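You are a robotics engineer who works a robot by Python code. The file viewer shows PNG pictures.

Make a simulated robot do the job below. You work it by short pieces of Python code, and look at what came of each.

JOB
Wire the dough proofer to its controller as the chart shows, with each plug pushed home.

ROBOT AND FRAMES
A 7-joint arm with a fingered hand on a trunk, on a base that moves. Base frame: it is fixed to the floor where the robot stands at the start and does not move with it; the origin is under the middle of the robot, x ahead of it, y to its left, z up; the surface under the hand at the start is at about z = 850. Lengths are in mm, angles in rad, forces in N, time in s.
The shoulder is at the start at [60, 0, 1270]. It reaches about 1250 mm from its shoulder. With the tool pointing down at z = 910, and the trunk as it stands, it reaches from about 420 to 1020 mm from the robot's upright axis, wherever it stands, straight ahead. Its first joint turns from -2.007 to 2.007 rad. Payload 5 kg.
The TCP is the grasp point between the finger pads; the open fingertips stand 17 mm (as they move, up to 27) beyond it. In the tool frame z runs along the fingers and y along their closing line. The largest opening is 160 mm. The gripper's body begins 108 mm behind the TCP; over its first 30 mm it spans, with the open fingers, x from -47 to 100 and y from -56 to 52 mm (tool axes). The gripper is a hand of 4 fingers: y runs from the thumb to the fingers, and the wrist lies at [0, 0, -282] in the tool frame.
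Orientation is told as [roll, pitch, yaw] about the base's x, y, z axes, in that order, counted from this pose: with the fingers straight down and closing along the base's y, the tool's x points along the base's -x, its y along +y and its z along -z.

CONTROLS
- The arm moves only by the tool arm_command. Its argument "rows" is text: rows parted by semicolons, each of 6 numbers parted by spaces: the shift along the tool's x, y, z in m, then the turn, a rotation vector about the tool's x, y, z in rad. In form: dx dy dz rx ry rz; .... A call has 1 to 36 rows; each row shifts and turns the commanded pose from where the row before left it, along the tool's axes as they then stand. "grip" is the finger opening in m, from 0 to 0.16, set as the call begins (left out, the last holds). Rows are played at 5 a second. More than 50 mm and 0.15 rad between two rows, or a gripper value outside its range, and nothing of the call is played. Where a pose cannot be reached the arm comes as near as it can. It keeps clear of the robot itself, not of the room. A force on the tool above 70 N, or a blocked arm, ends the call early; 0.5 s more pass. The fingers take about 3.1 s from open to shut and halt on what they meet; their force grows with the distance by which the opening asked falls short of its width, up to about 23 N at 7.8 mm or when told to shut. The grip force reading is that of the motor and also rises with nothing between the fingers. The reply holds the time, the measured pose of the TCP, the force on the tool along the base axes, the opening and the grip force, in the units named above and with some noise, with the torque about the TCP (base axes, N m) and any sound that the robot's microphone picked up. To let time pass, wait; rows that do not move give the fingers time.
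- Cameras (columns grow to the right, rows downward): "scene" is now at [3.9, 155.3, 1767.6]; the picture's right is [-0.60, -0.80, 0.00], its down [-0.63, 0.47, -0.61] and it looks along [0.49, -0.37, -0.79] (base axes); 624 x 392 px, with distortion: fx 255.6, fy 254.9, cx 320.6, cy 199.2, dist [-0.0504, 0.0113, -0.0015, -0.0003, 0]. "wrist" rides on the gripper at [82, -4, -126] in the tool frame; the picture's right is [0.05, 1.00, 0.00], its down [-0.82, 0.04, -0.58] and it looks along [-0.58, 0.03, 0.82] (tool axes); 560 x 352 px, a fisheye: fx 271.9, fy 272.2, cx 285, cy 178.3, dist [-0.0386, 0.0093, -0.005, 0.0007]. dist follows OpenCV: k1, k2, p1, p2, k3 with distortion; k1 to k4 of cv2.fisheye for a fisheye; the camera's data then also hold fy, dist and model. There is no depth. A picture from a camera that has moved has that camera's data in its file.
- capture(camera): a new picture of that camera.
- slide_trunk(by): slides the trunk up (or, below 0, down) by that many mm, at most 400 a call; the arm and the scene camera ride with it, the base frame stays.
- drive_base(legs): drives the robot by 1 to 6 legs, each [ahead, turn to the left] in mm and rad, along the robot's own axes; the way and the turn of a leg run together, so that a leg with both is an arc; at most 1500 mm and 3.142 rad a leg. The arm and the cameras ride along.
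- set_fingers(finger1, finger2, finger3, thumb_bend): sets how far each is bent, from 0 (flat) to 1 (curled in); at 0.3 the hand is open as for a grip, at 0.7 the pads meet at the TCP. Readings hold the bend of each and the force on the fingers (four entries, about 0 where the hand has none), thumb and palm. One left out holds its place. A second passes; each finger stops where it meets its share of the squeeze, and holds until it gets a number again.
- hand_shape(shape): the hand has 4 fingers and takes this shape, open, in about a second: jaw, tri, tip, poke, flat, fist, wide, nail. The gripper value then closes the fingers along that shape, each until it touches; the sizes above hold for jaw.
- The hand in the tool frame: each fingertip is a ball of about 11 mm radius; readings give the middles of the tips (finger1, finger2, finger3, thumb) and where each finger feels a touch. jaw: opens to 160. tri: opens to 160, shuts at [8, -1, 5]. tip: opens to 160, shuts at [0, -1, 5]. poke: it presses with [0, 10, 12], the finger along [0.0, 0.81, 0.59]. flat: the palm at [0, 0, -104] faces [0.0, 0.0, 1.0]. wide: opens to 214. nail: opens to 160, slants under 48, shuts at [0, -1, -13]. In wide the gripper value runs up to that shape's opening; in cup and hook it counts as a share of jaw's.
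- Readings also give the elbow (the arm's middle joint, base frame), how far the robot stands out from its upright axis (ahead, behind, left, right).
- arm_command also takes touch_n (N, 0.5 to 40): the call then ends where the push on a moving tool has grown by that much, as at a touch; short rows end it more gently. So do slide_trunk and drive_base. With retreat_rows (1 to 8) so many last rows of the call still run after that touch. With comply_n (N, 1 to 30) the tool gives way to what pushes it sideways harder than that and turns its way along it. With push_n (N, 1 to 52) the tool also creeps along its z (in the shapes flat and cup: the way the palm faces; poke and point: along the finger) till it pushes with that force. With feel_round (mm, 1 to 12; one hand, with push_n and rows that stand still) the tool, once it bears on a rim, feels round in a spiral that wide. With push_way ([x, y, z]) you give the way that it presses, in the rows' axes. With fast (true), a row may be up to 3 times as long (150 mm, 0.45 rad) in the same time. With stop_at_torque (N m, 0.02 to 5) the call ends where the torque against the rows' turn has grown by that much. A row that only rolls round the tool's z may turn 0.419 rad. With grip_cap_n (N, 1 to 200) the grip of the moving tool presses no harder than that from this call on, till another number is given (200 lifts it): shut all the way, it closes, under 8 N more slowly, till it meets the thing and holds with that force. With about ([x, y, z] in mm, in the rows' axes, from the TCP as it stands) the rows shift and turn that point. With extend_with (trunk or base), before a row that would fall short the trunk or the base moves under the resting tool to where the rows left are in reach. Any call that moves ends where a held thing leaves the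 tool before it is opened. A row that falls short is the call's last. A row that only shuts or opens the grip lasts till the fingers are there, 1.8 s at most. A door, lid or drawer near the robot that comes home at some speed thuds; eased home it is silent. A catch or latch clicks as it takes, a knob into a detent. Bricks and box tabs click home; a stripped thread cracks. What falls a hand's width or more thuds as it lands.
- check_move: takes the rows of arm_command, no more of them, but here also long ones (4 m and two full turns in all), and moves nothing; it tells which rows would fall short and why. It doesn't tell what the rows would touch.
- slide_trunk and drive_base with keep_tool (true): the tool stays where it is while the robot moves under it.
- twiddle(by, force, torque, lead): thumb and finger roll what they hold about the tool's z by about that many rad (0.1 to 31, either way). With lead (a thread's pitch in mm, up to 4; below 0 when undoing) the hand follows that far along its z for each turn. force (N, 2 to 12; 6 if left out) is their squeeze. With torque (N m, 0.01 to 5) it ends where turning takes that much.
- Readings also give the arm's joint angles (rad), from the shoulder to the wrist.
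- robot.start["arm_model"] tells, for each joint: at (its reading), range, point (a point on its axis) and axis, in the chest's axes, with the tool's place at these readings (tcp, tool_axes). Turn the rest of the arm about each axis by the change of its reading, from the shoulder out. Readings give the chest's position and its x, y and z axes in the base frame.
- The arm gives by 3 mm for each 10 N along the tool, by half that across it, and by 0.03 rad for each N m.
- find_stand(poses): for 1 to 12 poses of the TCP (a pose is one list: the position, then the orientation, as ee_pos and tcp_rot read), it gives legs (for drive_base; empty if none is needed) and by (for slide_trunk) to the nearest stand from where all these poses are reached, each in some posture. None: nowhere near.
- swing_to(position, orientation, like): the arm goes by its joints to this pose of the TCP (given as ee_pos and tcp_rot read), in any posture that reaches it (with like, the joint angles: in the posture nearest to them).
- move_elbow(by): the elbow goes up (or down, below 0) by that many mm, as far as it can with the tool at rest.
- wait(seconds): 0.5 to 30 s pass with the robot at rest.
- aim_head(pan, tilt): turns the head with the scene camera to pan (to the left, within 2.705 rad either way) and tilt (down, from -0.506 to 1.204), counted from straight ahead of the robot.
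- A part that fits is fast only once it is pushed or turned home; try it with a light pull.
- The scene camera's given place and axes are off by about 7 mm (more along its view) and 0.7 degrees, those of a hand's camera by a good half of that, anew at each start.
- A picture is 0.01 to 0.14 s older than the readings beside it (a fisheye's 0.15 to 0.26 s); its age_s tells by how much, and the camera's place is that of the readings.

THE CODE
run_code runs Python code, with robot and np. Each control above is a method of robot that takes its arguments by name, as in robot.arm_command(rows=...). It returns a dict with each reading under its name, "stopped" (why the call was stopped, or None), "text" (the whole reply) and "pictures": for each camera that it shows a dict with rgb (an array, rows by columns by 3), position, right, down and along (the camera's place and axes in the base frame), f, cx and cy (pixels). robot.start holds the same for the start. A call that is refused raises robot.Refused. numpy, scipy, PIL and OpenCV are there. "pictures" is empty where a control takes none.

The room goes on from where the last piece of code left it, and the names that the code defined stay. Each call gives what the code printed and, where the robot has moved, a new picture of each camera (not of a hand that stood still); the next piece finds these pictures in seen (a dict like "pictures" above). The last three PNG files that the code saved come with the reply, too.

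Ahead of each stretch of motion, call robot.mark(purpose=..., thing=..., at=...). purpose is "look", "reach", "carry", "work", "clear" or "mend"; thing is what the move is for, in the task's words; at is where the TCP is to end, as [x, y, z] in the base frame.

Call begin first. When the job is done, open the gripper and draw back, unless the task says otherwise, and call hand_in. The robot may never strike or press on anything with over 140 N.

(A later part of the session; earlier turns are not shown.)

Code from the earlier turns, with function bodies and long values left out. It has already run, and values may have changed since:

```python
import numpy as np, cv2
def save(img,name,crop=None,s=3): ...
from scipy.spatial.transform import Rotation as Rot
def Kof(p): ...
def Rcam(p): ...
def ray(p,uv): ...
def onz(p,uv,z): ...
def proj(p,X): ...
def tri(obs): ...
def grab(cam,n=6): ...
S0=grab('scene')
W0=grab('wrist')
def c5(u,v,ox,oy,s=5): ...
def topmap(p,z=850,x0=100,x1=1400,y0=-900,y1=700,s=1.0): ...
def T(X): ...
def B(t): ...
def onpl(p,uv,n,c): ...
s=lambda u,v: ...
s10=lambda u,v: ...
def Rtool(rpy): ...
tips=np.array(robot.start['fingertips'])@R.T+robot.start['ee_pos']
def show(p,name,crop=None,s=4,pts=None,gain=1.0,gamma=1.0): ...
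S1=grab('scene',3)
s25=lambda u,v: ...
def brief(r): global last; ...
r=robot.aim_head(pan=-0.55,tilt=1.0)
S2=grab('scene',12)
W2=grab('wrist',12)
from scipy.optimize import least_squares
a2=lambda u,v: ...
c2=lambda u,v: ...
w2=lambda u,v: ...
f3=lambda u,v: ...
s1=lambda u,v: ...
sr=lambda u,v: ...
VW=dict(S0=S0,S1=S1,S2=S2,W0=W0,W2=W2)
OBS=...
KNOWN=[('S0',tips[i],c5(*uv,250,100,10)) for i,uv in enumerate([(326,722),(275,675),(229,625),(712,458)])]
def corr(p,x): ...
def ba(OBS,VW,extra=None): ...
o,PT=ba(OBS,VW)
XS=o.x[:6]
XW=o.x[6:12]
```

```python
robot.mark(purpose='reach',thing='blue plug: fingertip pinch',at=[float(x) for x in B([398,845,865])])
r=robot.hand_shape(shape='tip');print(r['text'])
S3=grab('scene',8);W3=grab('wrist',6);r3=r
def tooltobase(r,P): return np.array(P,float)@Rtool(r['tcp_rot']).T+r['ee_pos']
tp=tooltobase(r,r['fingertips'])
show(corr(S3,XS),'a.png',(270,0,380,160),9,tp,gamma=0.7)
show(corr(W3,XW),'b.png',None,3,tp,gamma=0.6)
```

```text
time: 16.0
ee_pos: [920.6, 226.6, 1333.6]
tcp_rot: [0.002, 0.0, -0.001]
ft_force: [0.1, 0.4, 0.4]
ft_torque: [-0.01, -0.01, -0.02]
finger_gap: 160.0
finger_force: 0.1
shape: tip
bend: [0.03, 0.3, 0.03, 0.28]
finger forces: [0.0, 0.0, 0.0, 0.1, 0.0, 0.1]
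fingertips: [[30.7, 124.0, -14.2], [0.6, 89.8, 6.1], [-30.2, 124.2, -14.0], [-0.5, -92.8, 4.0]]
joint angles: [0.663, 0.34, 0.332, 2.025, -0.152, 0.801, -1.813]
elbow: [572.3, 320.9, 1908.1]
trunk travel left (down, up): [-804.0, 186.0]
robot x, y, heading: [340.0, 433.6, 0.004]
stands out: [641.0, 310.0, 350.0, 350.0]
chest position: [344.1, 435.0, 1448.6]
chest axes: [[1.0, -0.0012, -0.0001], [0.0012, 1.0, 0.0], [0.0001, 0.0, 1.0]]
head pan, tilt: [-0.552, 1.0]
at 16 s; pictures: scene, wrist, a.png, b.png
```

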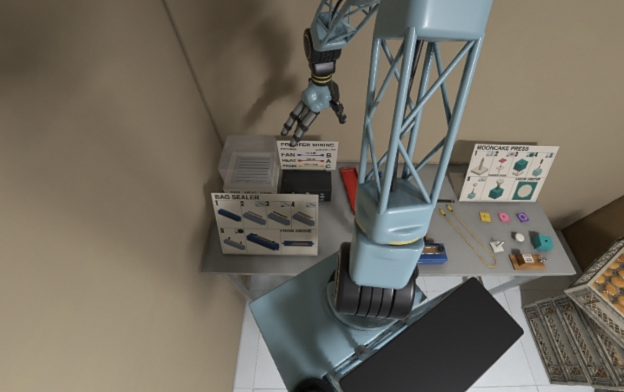

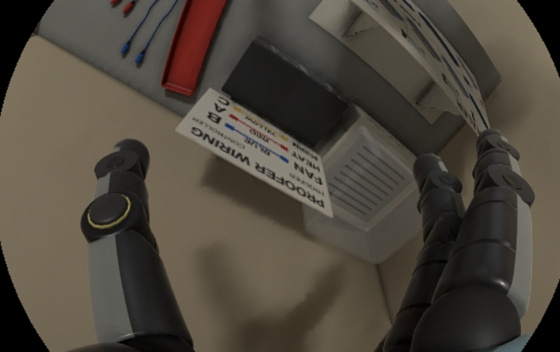

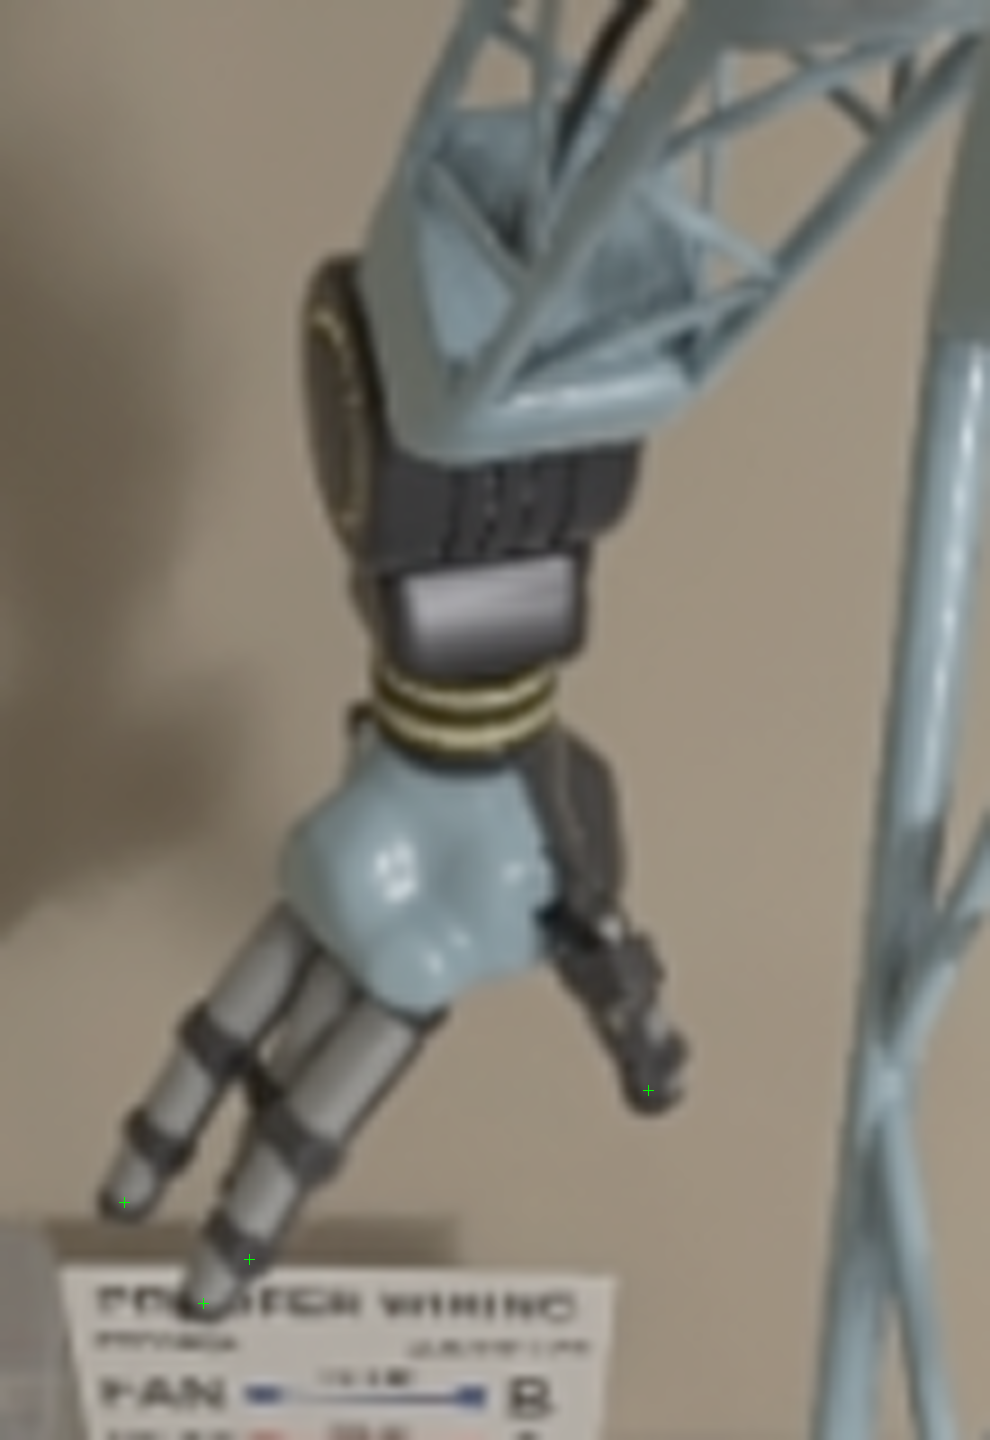

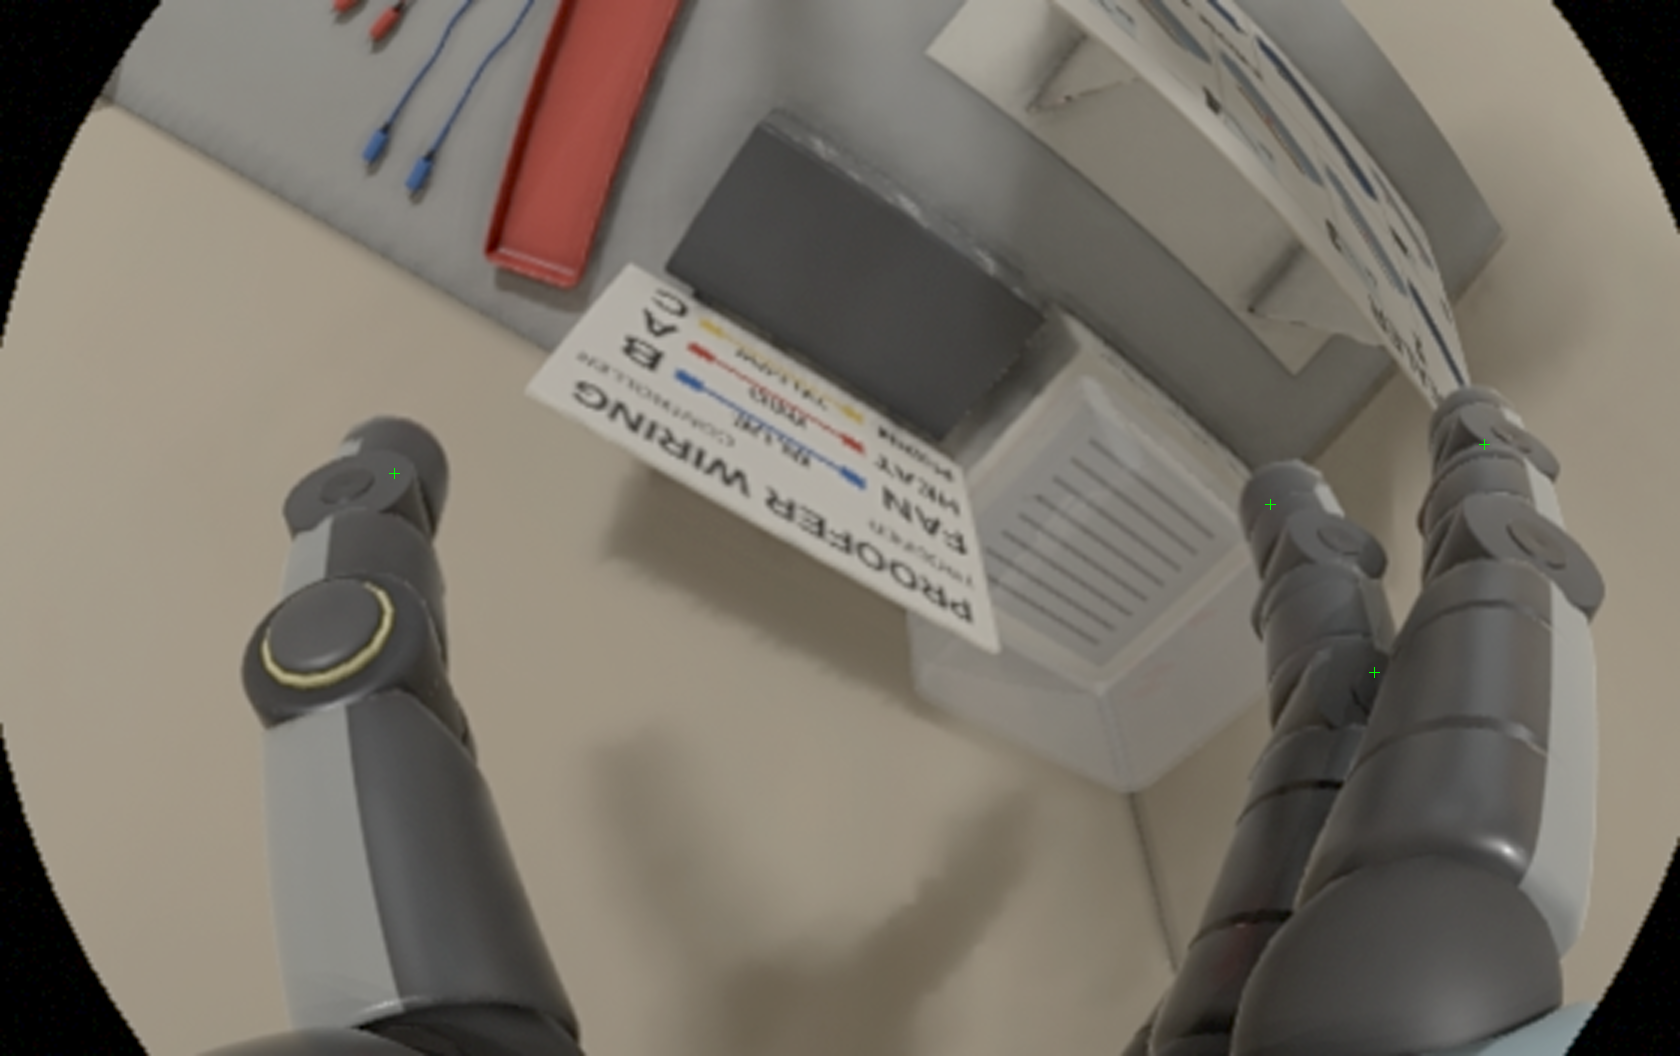

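```python
r=robot.set_fingers(finger3=1.0);print(r['bend'],r['fingertips'],r['finger forces'])
S4=grab('scene',8);W4=grab('wrist',6);r4=r
tp=tooltobase(r,r['fingertips'])
show(corr(S4,XS),'a.png',(270,60,380,160),10,np.r_[tp,tooltobase(r,[[82,-4,-126],[0,0,-104],[0,0,-167],[0,0,-212],[0,0,-282]])],gamma=0.7)
show(corr(W4,XW),'b.png',None,3,tp,gamma=0.6)
def stretch(p,name,crop,s,lo=2,hi=98,pts=None):
    img=p['rgb'][crop[1]:crop[3],crop[0]:crop[2]].astype(np.float32)
    a,b=np.percentile(img,lo),np.percentile(img,hi)
    q=dict(p);q['rgb']=np.clip((p['rgb'].astype(np.float32)-a)/(b-a)*255,0,255).astype(np.uint8)
    show(q,name,crop,s,pts)
stretch(W3,'c.png',(290,90,450,280),8,10,99)
```

```text
[0.02, 0.3, 0.33, 0.26] [[29.5, 124.4, -15.1], [0.6, 89.8, 6.1], [-30.0, 83.0, 8.5], [-0.5, -92.8, 4.0]] [0.0, 0.0, 0.1, 0.1, 0.1, 0.0]
at 17 s; pictures: scene, wrist, a.png, b.png, c.png
```

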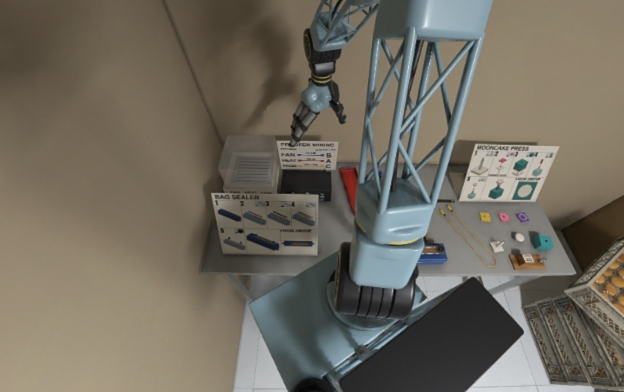

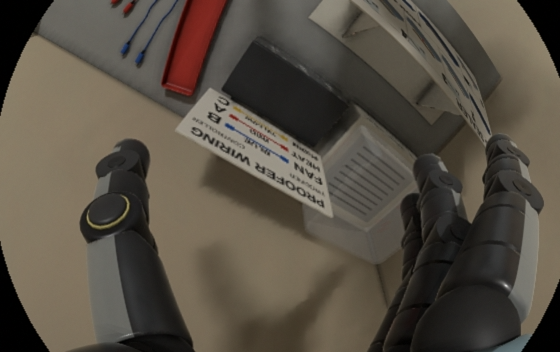

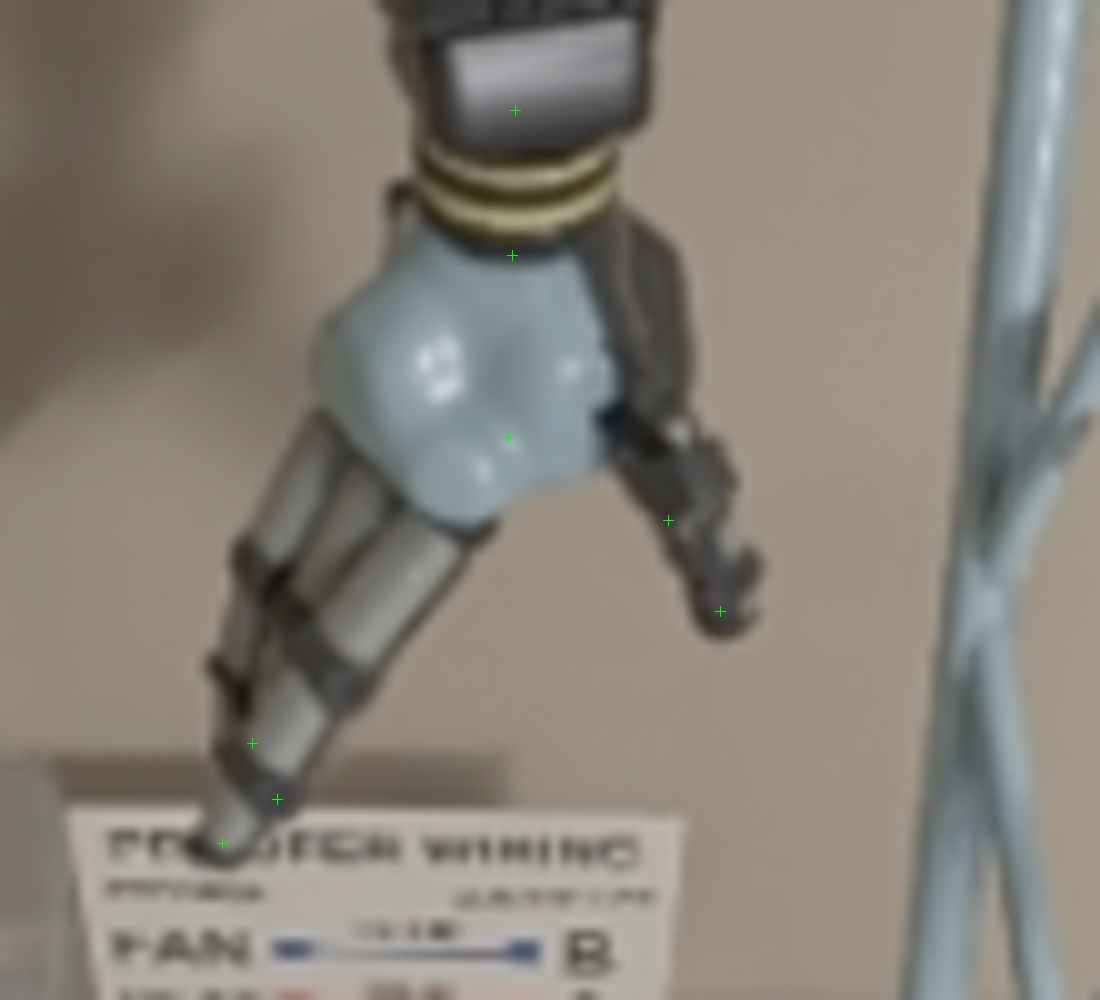

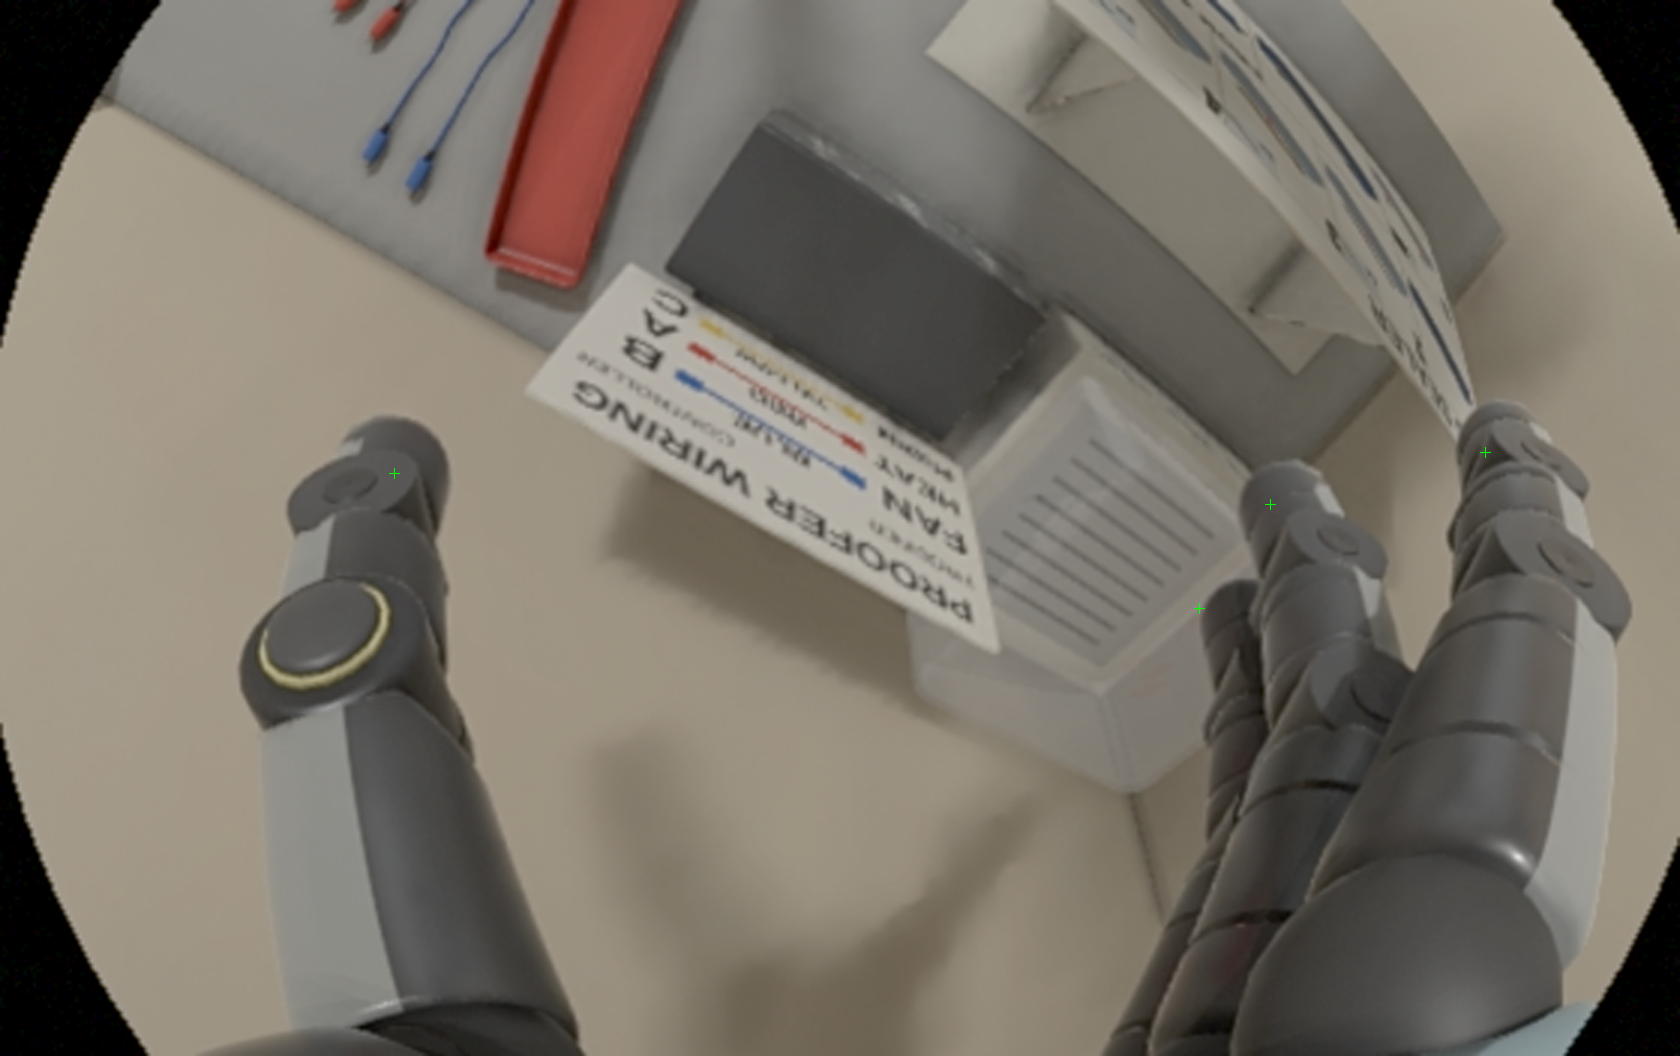

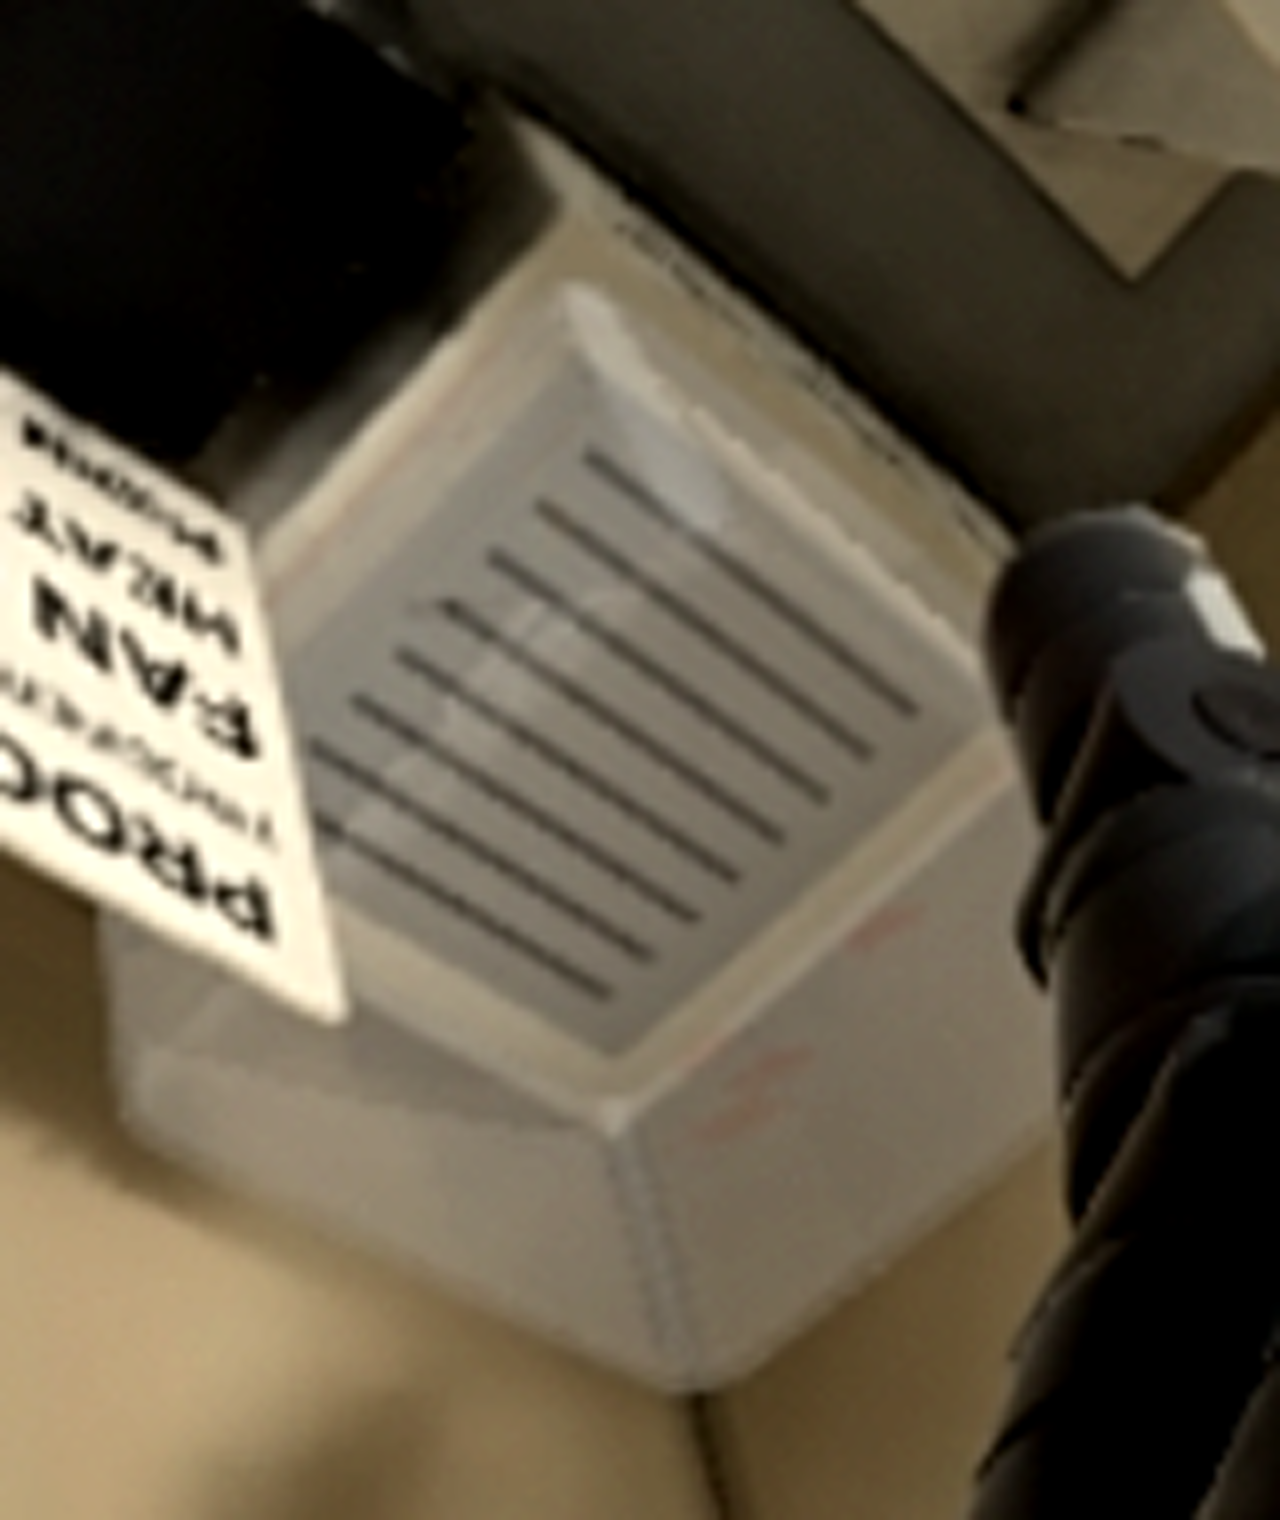

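```python
r=robot.wait(seconds=2.5);print(r['bend'],r['fingertips'],r['finger forces'])
S4=grab('scene',8);W4=grab('wrist',6);r4=r
tp=tooltobase(r,r['fingertips'])
show(corr(S4,XS),'a.png',(270,60,380,160),10,tp,gamma=0.7)
show(corr(W4,XW),'b.png',None,3,tp,gamma=0.6)
w8=lambda u,v:c5(u,v,290,90,8)
CS={k:corr(p,XS if k[0]=='S' else XW) for k,p in dict(VW,W3=W3).items()}
for n,ob in dict(hoodTBL=dict(W3=w8(690,1395),S2=a2(305,122),S1=s1(765,145)),hoodTFL=dict(S2=a2(222,385),S1=s1(470,145),S0=s(235,345)),hoodTBR=dict(W3=w8(120,1115),S2=a2(683,130)),hoodBFR=dict(W3=w8(570,290),S2=a2(665,535)),hoodBBL=dict(W3=w8(612,1120),S2=a2(340,255),S1=s1(640,288))).items():
    X,e=tri([(CS[k],np.array(uv)) for k,uv in ob.items()]);print(n,T(X),e)
print('card foot BL',T(onz(CS['W3'],w8(1135,283),855)),'strut',T(onz(CS['W3'],w8(1018,103),855)),T(onz(CS['W3'],w2(720,182),855)))
print('hood FR at 970',T(onz(CS['W3'],w8(570,290),972)),T(onz(CS['W3'],w8(570,215),972)))
```

```text
[0.02, 0.3, 0.8, 0.31] [[29.5, 124.4, -15.1], [0.6, 89.8, 6.1], [-30.0, -14.8, -5.5], [-0.5, -92.8, 4.0]] [0.0, 0.0, 0.1, 0.1, 0.0, 0.0]
hoodTBL [1126.7  888.1 1080.2] [array([0.6, 0.2]), array([-0.3,  0.3]), array([0.8, 0.4])]
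hoodTFL [1133.2  692.3 1068.9] [array([0. , 0.2]), array([-0.7,  0.4]), array([-0.2, -1. ])]
hoodTBR [ 896.   883.2 1084.4] [array([-0. ,  0.1]), array([0., 0.])]
hoodBFR [902.3 682.5 948. ] [array([0.2, 0.4]), array([0.1, 0.1])]
hoodBBL [1138.   897.7  952.5] [array([0.1, 1.6]), array([0.4, 0.6]), array([-0.2,  0.1])]
card foot BL [1107.1  567.6  855. ] strut [1023.5  554.6  855. ] [772.4 555.1 855. ]
hood FR at 970 [889.1 677.8 972. ] [875.2 662.6 972. ]
at 20 s; pictures: scene, wrist, a.png, b.png
```

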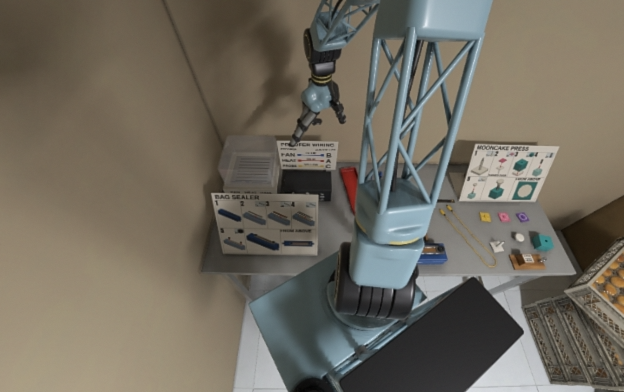

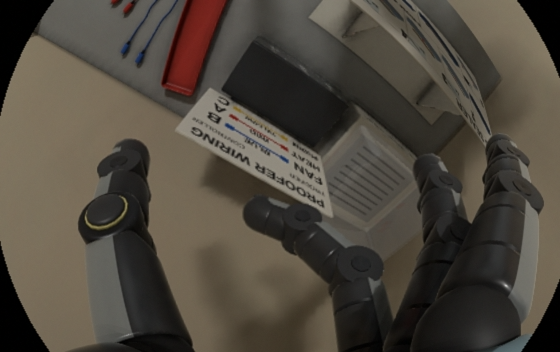

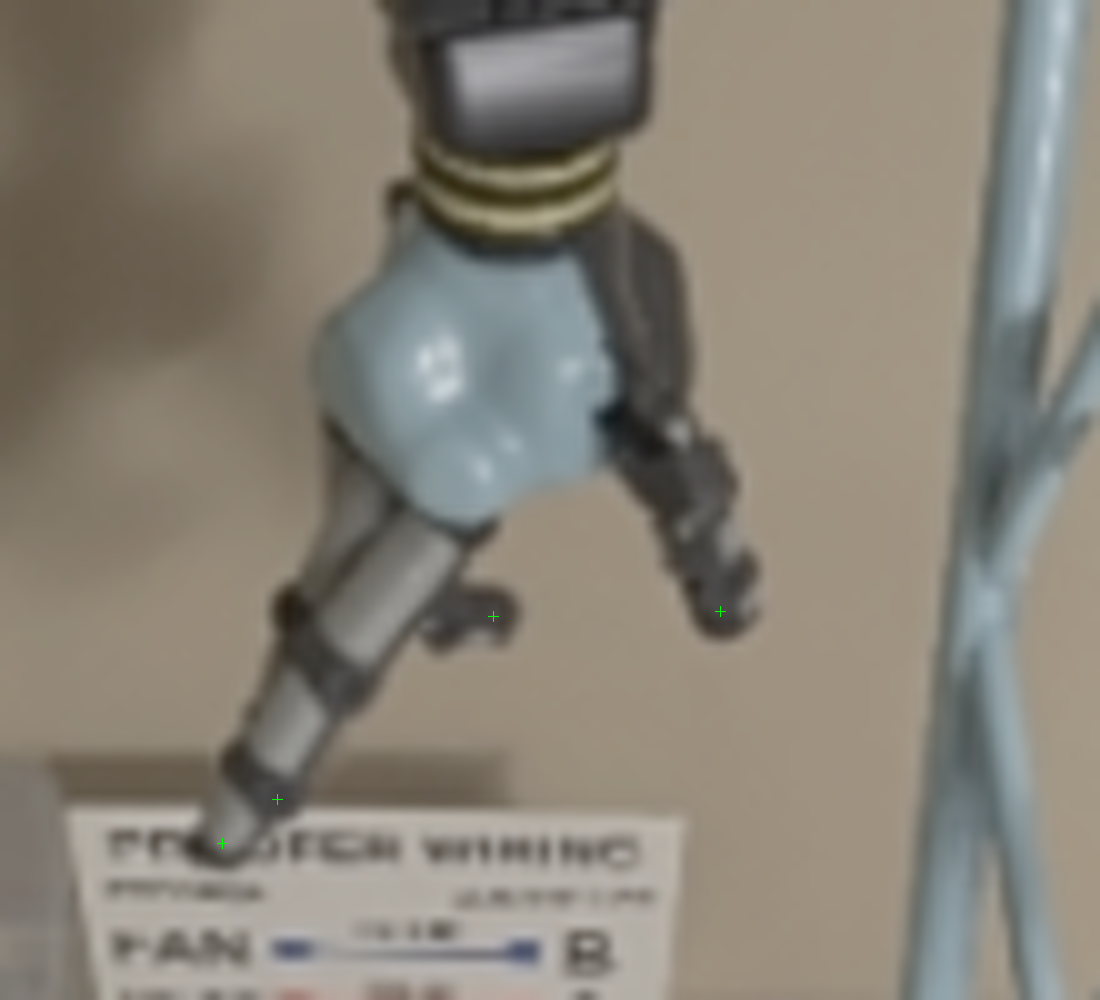

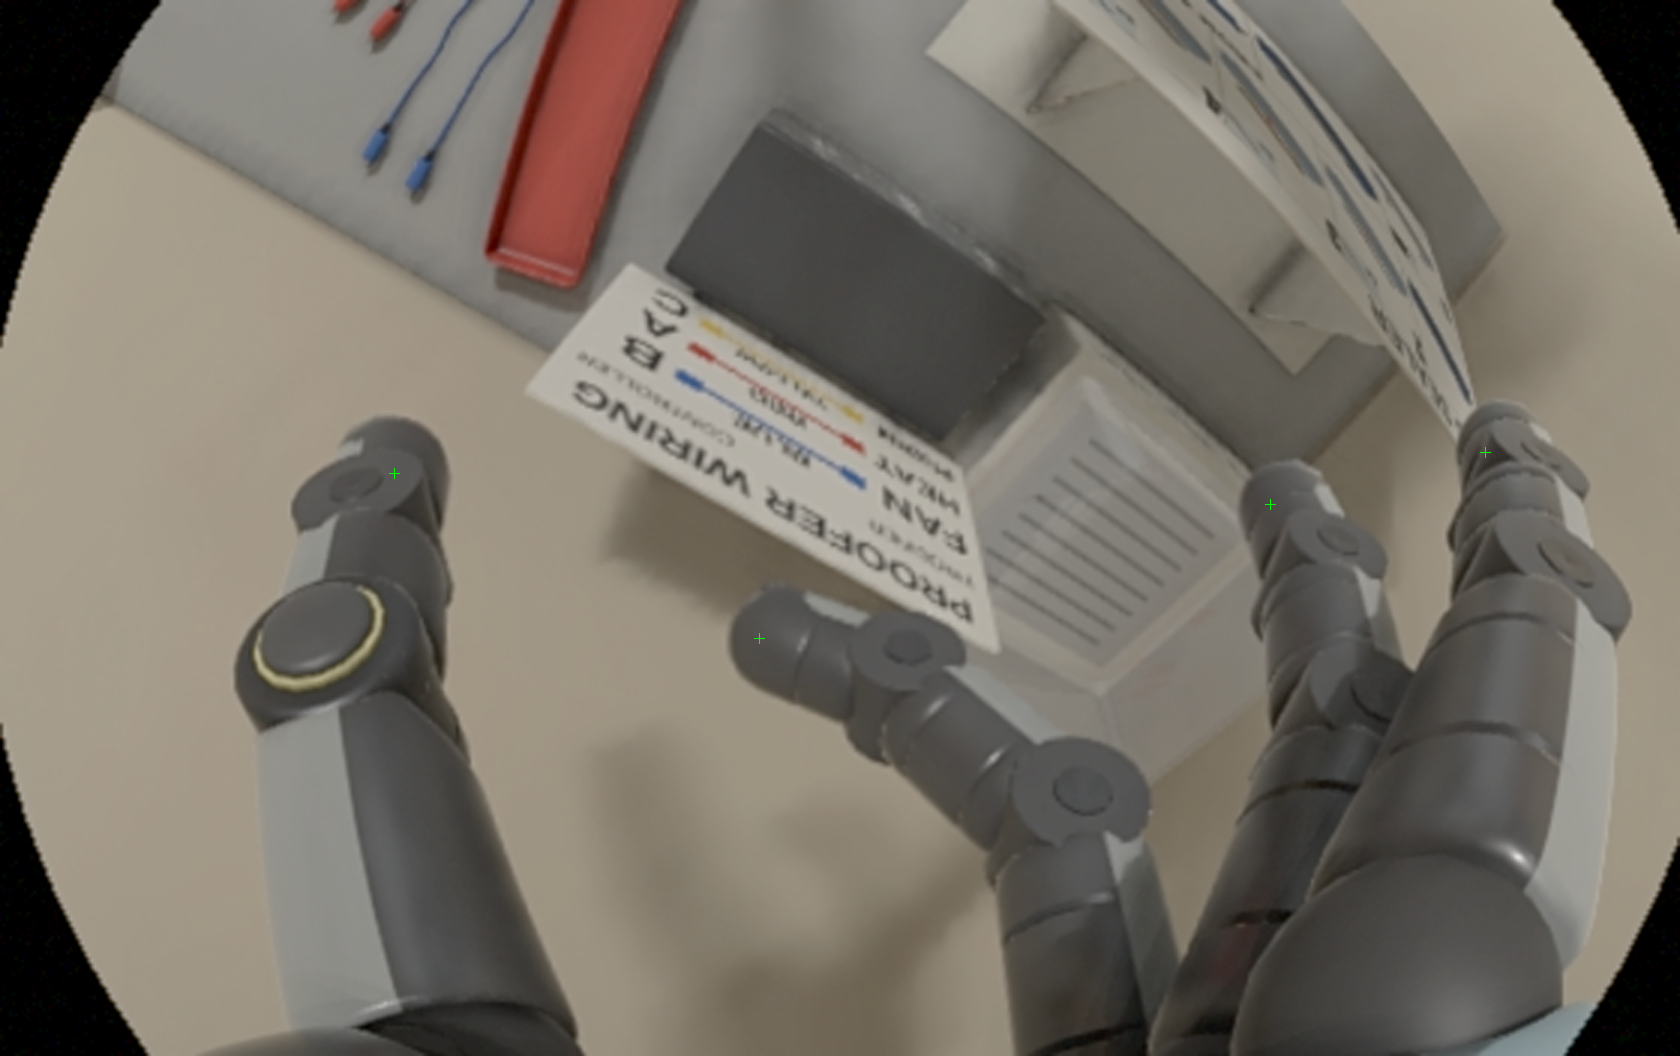

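```python
r=robot.wait(seconds=2.0);print(r['bend'],r['fingertips'],r['finger forces'])
W4=grab('wrist',4);r4=r
tp=tooltobase(r,r['fingertips'])
show(corr(W4,XW),'b.png',None,3,tp,gamma=0.6)
```

```text
[0.02, 0.3, 0.91, 0.31] [[29.5, 124.4, -15.1], [0.6, 89.8, 6.1], [-30.1, -26.1, -31.6], [-0.5, -92.8, 4.0]] [0.0, 0.1, 0.1, 0.0, 0.1, 0.0]
at 22 s; pictures: scene, wrist, b.png
```

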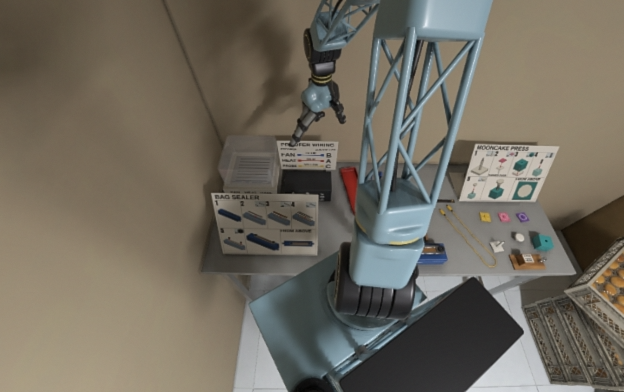

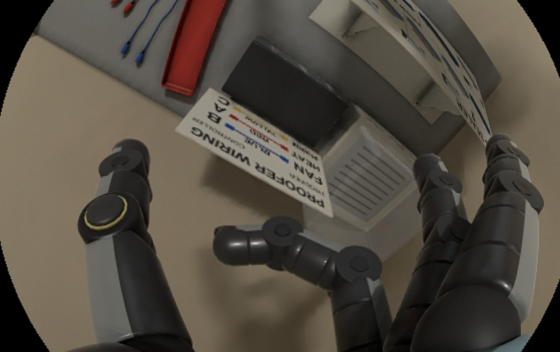

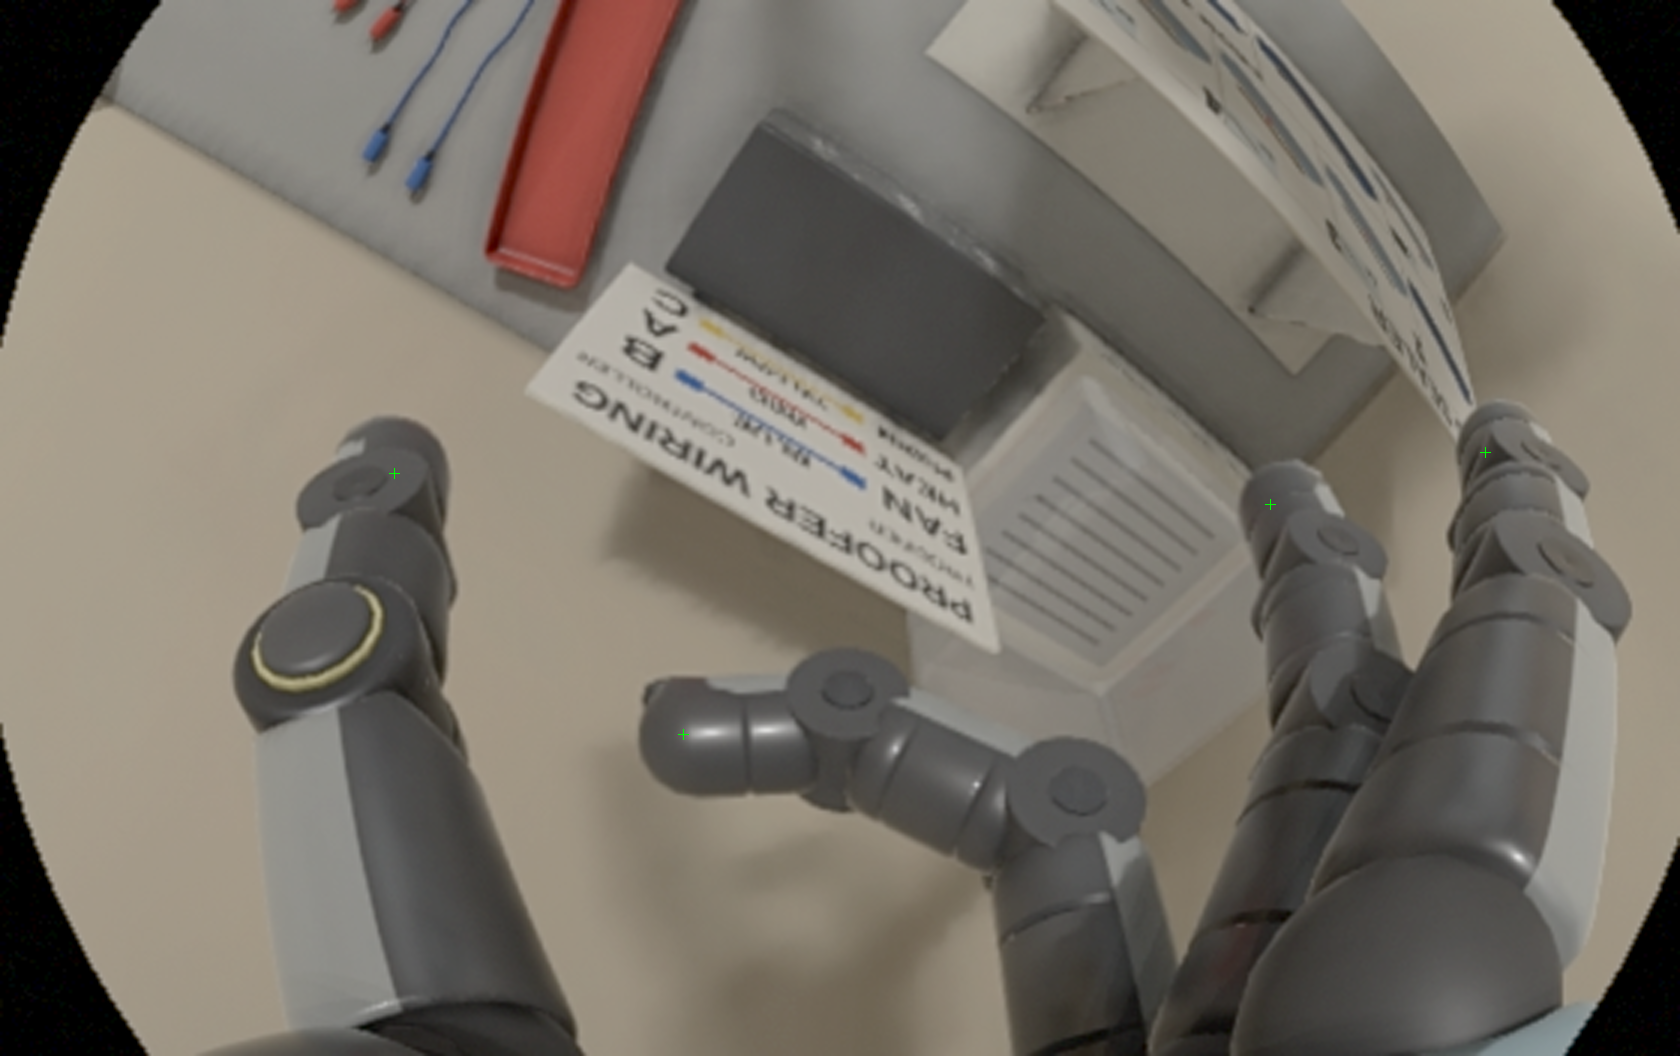

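```python
show(W0,'a.png',(340,100,460,190),12,gamma=0.7)
show(S1,'b.png',(475,265,605,350),12,gamma=0.8)
show(W0,'c.png',(190,10,270,70),18,gamma=0.7)
C1=CS['S1'];C0=CS['S0']
def pl(C,pts,z=855): return T(onz(C,np.array(pts),z))
bl=pl(C0,[sr(*p) for p in [(238,360),(222,420),(200,480),(188,540),(176,595),(185,618),(208,622),(230,605),(243,560),(250,510),(258,450),(275,400),(287,358)]]);print(bl,np.linalg.norm(np.diff(bl,axis=0),axis=1).sum())
rd=pl(C0,[sr(*p) for p in [(322,425),(295,480),(255,525),(195,570),(145,610),(127,650),(135,683),(160,685),(190,660),(215,600),(250,550),(310,480),(365,425)]]);print(rd,np.linalg.norm(np.diff(rd,axis=0),axis=1).sum())
ye=pl(CS['S2'],[c2(*p) for p in [(358,600),(450,715),(540,820),(620,915),(690,1000),(730,1015),(765,995),(765,950),(700,880),(620,800),(530,700),(415,567)]]);print(ye,np.linalg.norm(np.diff(ye,axis=0),axis=1).sum())
for n,a,b in [('trayBR',sr(150,317),f3(487,252)),('trayBL',sr(68,332),f3(575,285))]:
    print(n,T(tri([(C0,np.array(a)),(CS['W3'],np.array(b))])[0]))
print('tray front',T(onz(C0,sr(84,558),870)),T(onz(C0,sr(177,540),870)))
print('H',[T(onz(CS['W0'],f3(*p),862)) for p in [(1090,30),(915,240),(1270,205),(1105,388)]])
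X,e=tri([(C0,np.array(s(795,447))),(C1,np.array(s25(1328,526)))]);print('lever',T(X),e)
```

```text
[[399.4 826.1 855. ]
 [407.2 747.1 855. ]
 [420.1 674.4 855. ]
 [423.2 606.2 855. ]
 [426.8 547.8 855. ]
 [416.4 523.7 855. ]
 [396.6 518.3 855. ]
 [379.7 534.3 855. ]
 [372.7 581.  855. ]
 [371.3 636.2 855. ]
 [369.9 707.  855. ]
 [358.8 769.6 855. ]
 [351.2 825.5 855. ]] 643.3899804368341
[[311.9 734.1 855. ]
 [333.1 668.3 855. ]
 [365.4 618.8 855. ]
 [413.4 573.1 855. ]
 [451.4 534.1 855. ]
 [461.1 495.1 855. ]
 [450.1 462.8 855. ]
 [429.5 459.6 855. ]
 [407.6 481.8 855. ]
 [392.9 540.4 855. ]
 [367.5 591.4 855. ]
 [319.4 667.4 855. ]
 [271.2 731.3 855. ]] 662.649955402674
[[  53.9  596.   855. ]
 [  16.9  516.4  855. ]
 [ -18.8  447.9  855. ]
 [ -48.7  389.   855. ]
 [ -73.6  338.6  855. ]
 [ -94.   329.8  855. ]
 [-118.7  341.4  855. ]
 [-128.3  368.   855. ]
 [-104.1  410.6  855. ]
 [ -71.9  461.   855. ]
 [ -36.4  527.1  855. ]
 [  10.5  620.6  855. ]] 653.5198596360005
trayBR [487.6 873.2 873.7]
trayBL [566.5 860.  872.2]
tray front [505.8 581.6 870. ] [427.9 595.5 870. ]
H [array([177.9, 455.2, 862. ]), array([177.8, 602.7, 862. ]), array([319.1, 456. , 862. ]), array([318.8, 604.5, 862. ])]
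lever [ 532.8  407.9 1220.9] [array([0.6, 0.9]), array([ 0.9, -0.8])]
at 22 s; pictures: a.png, b.png, c.png
```

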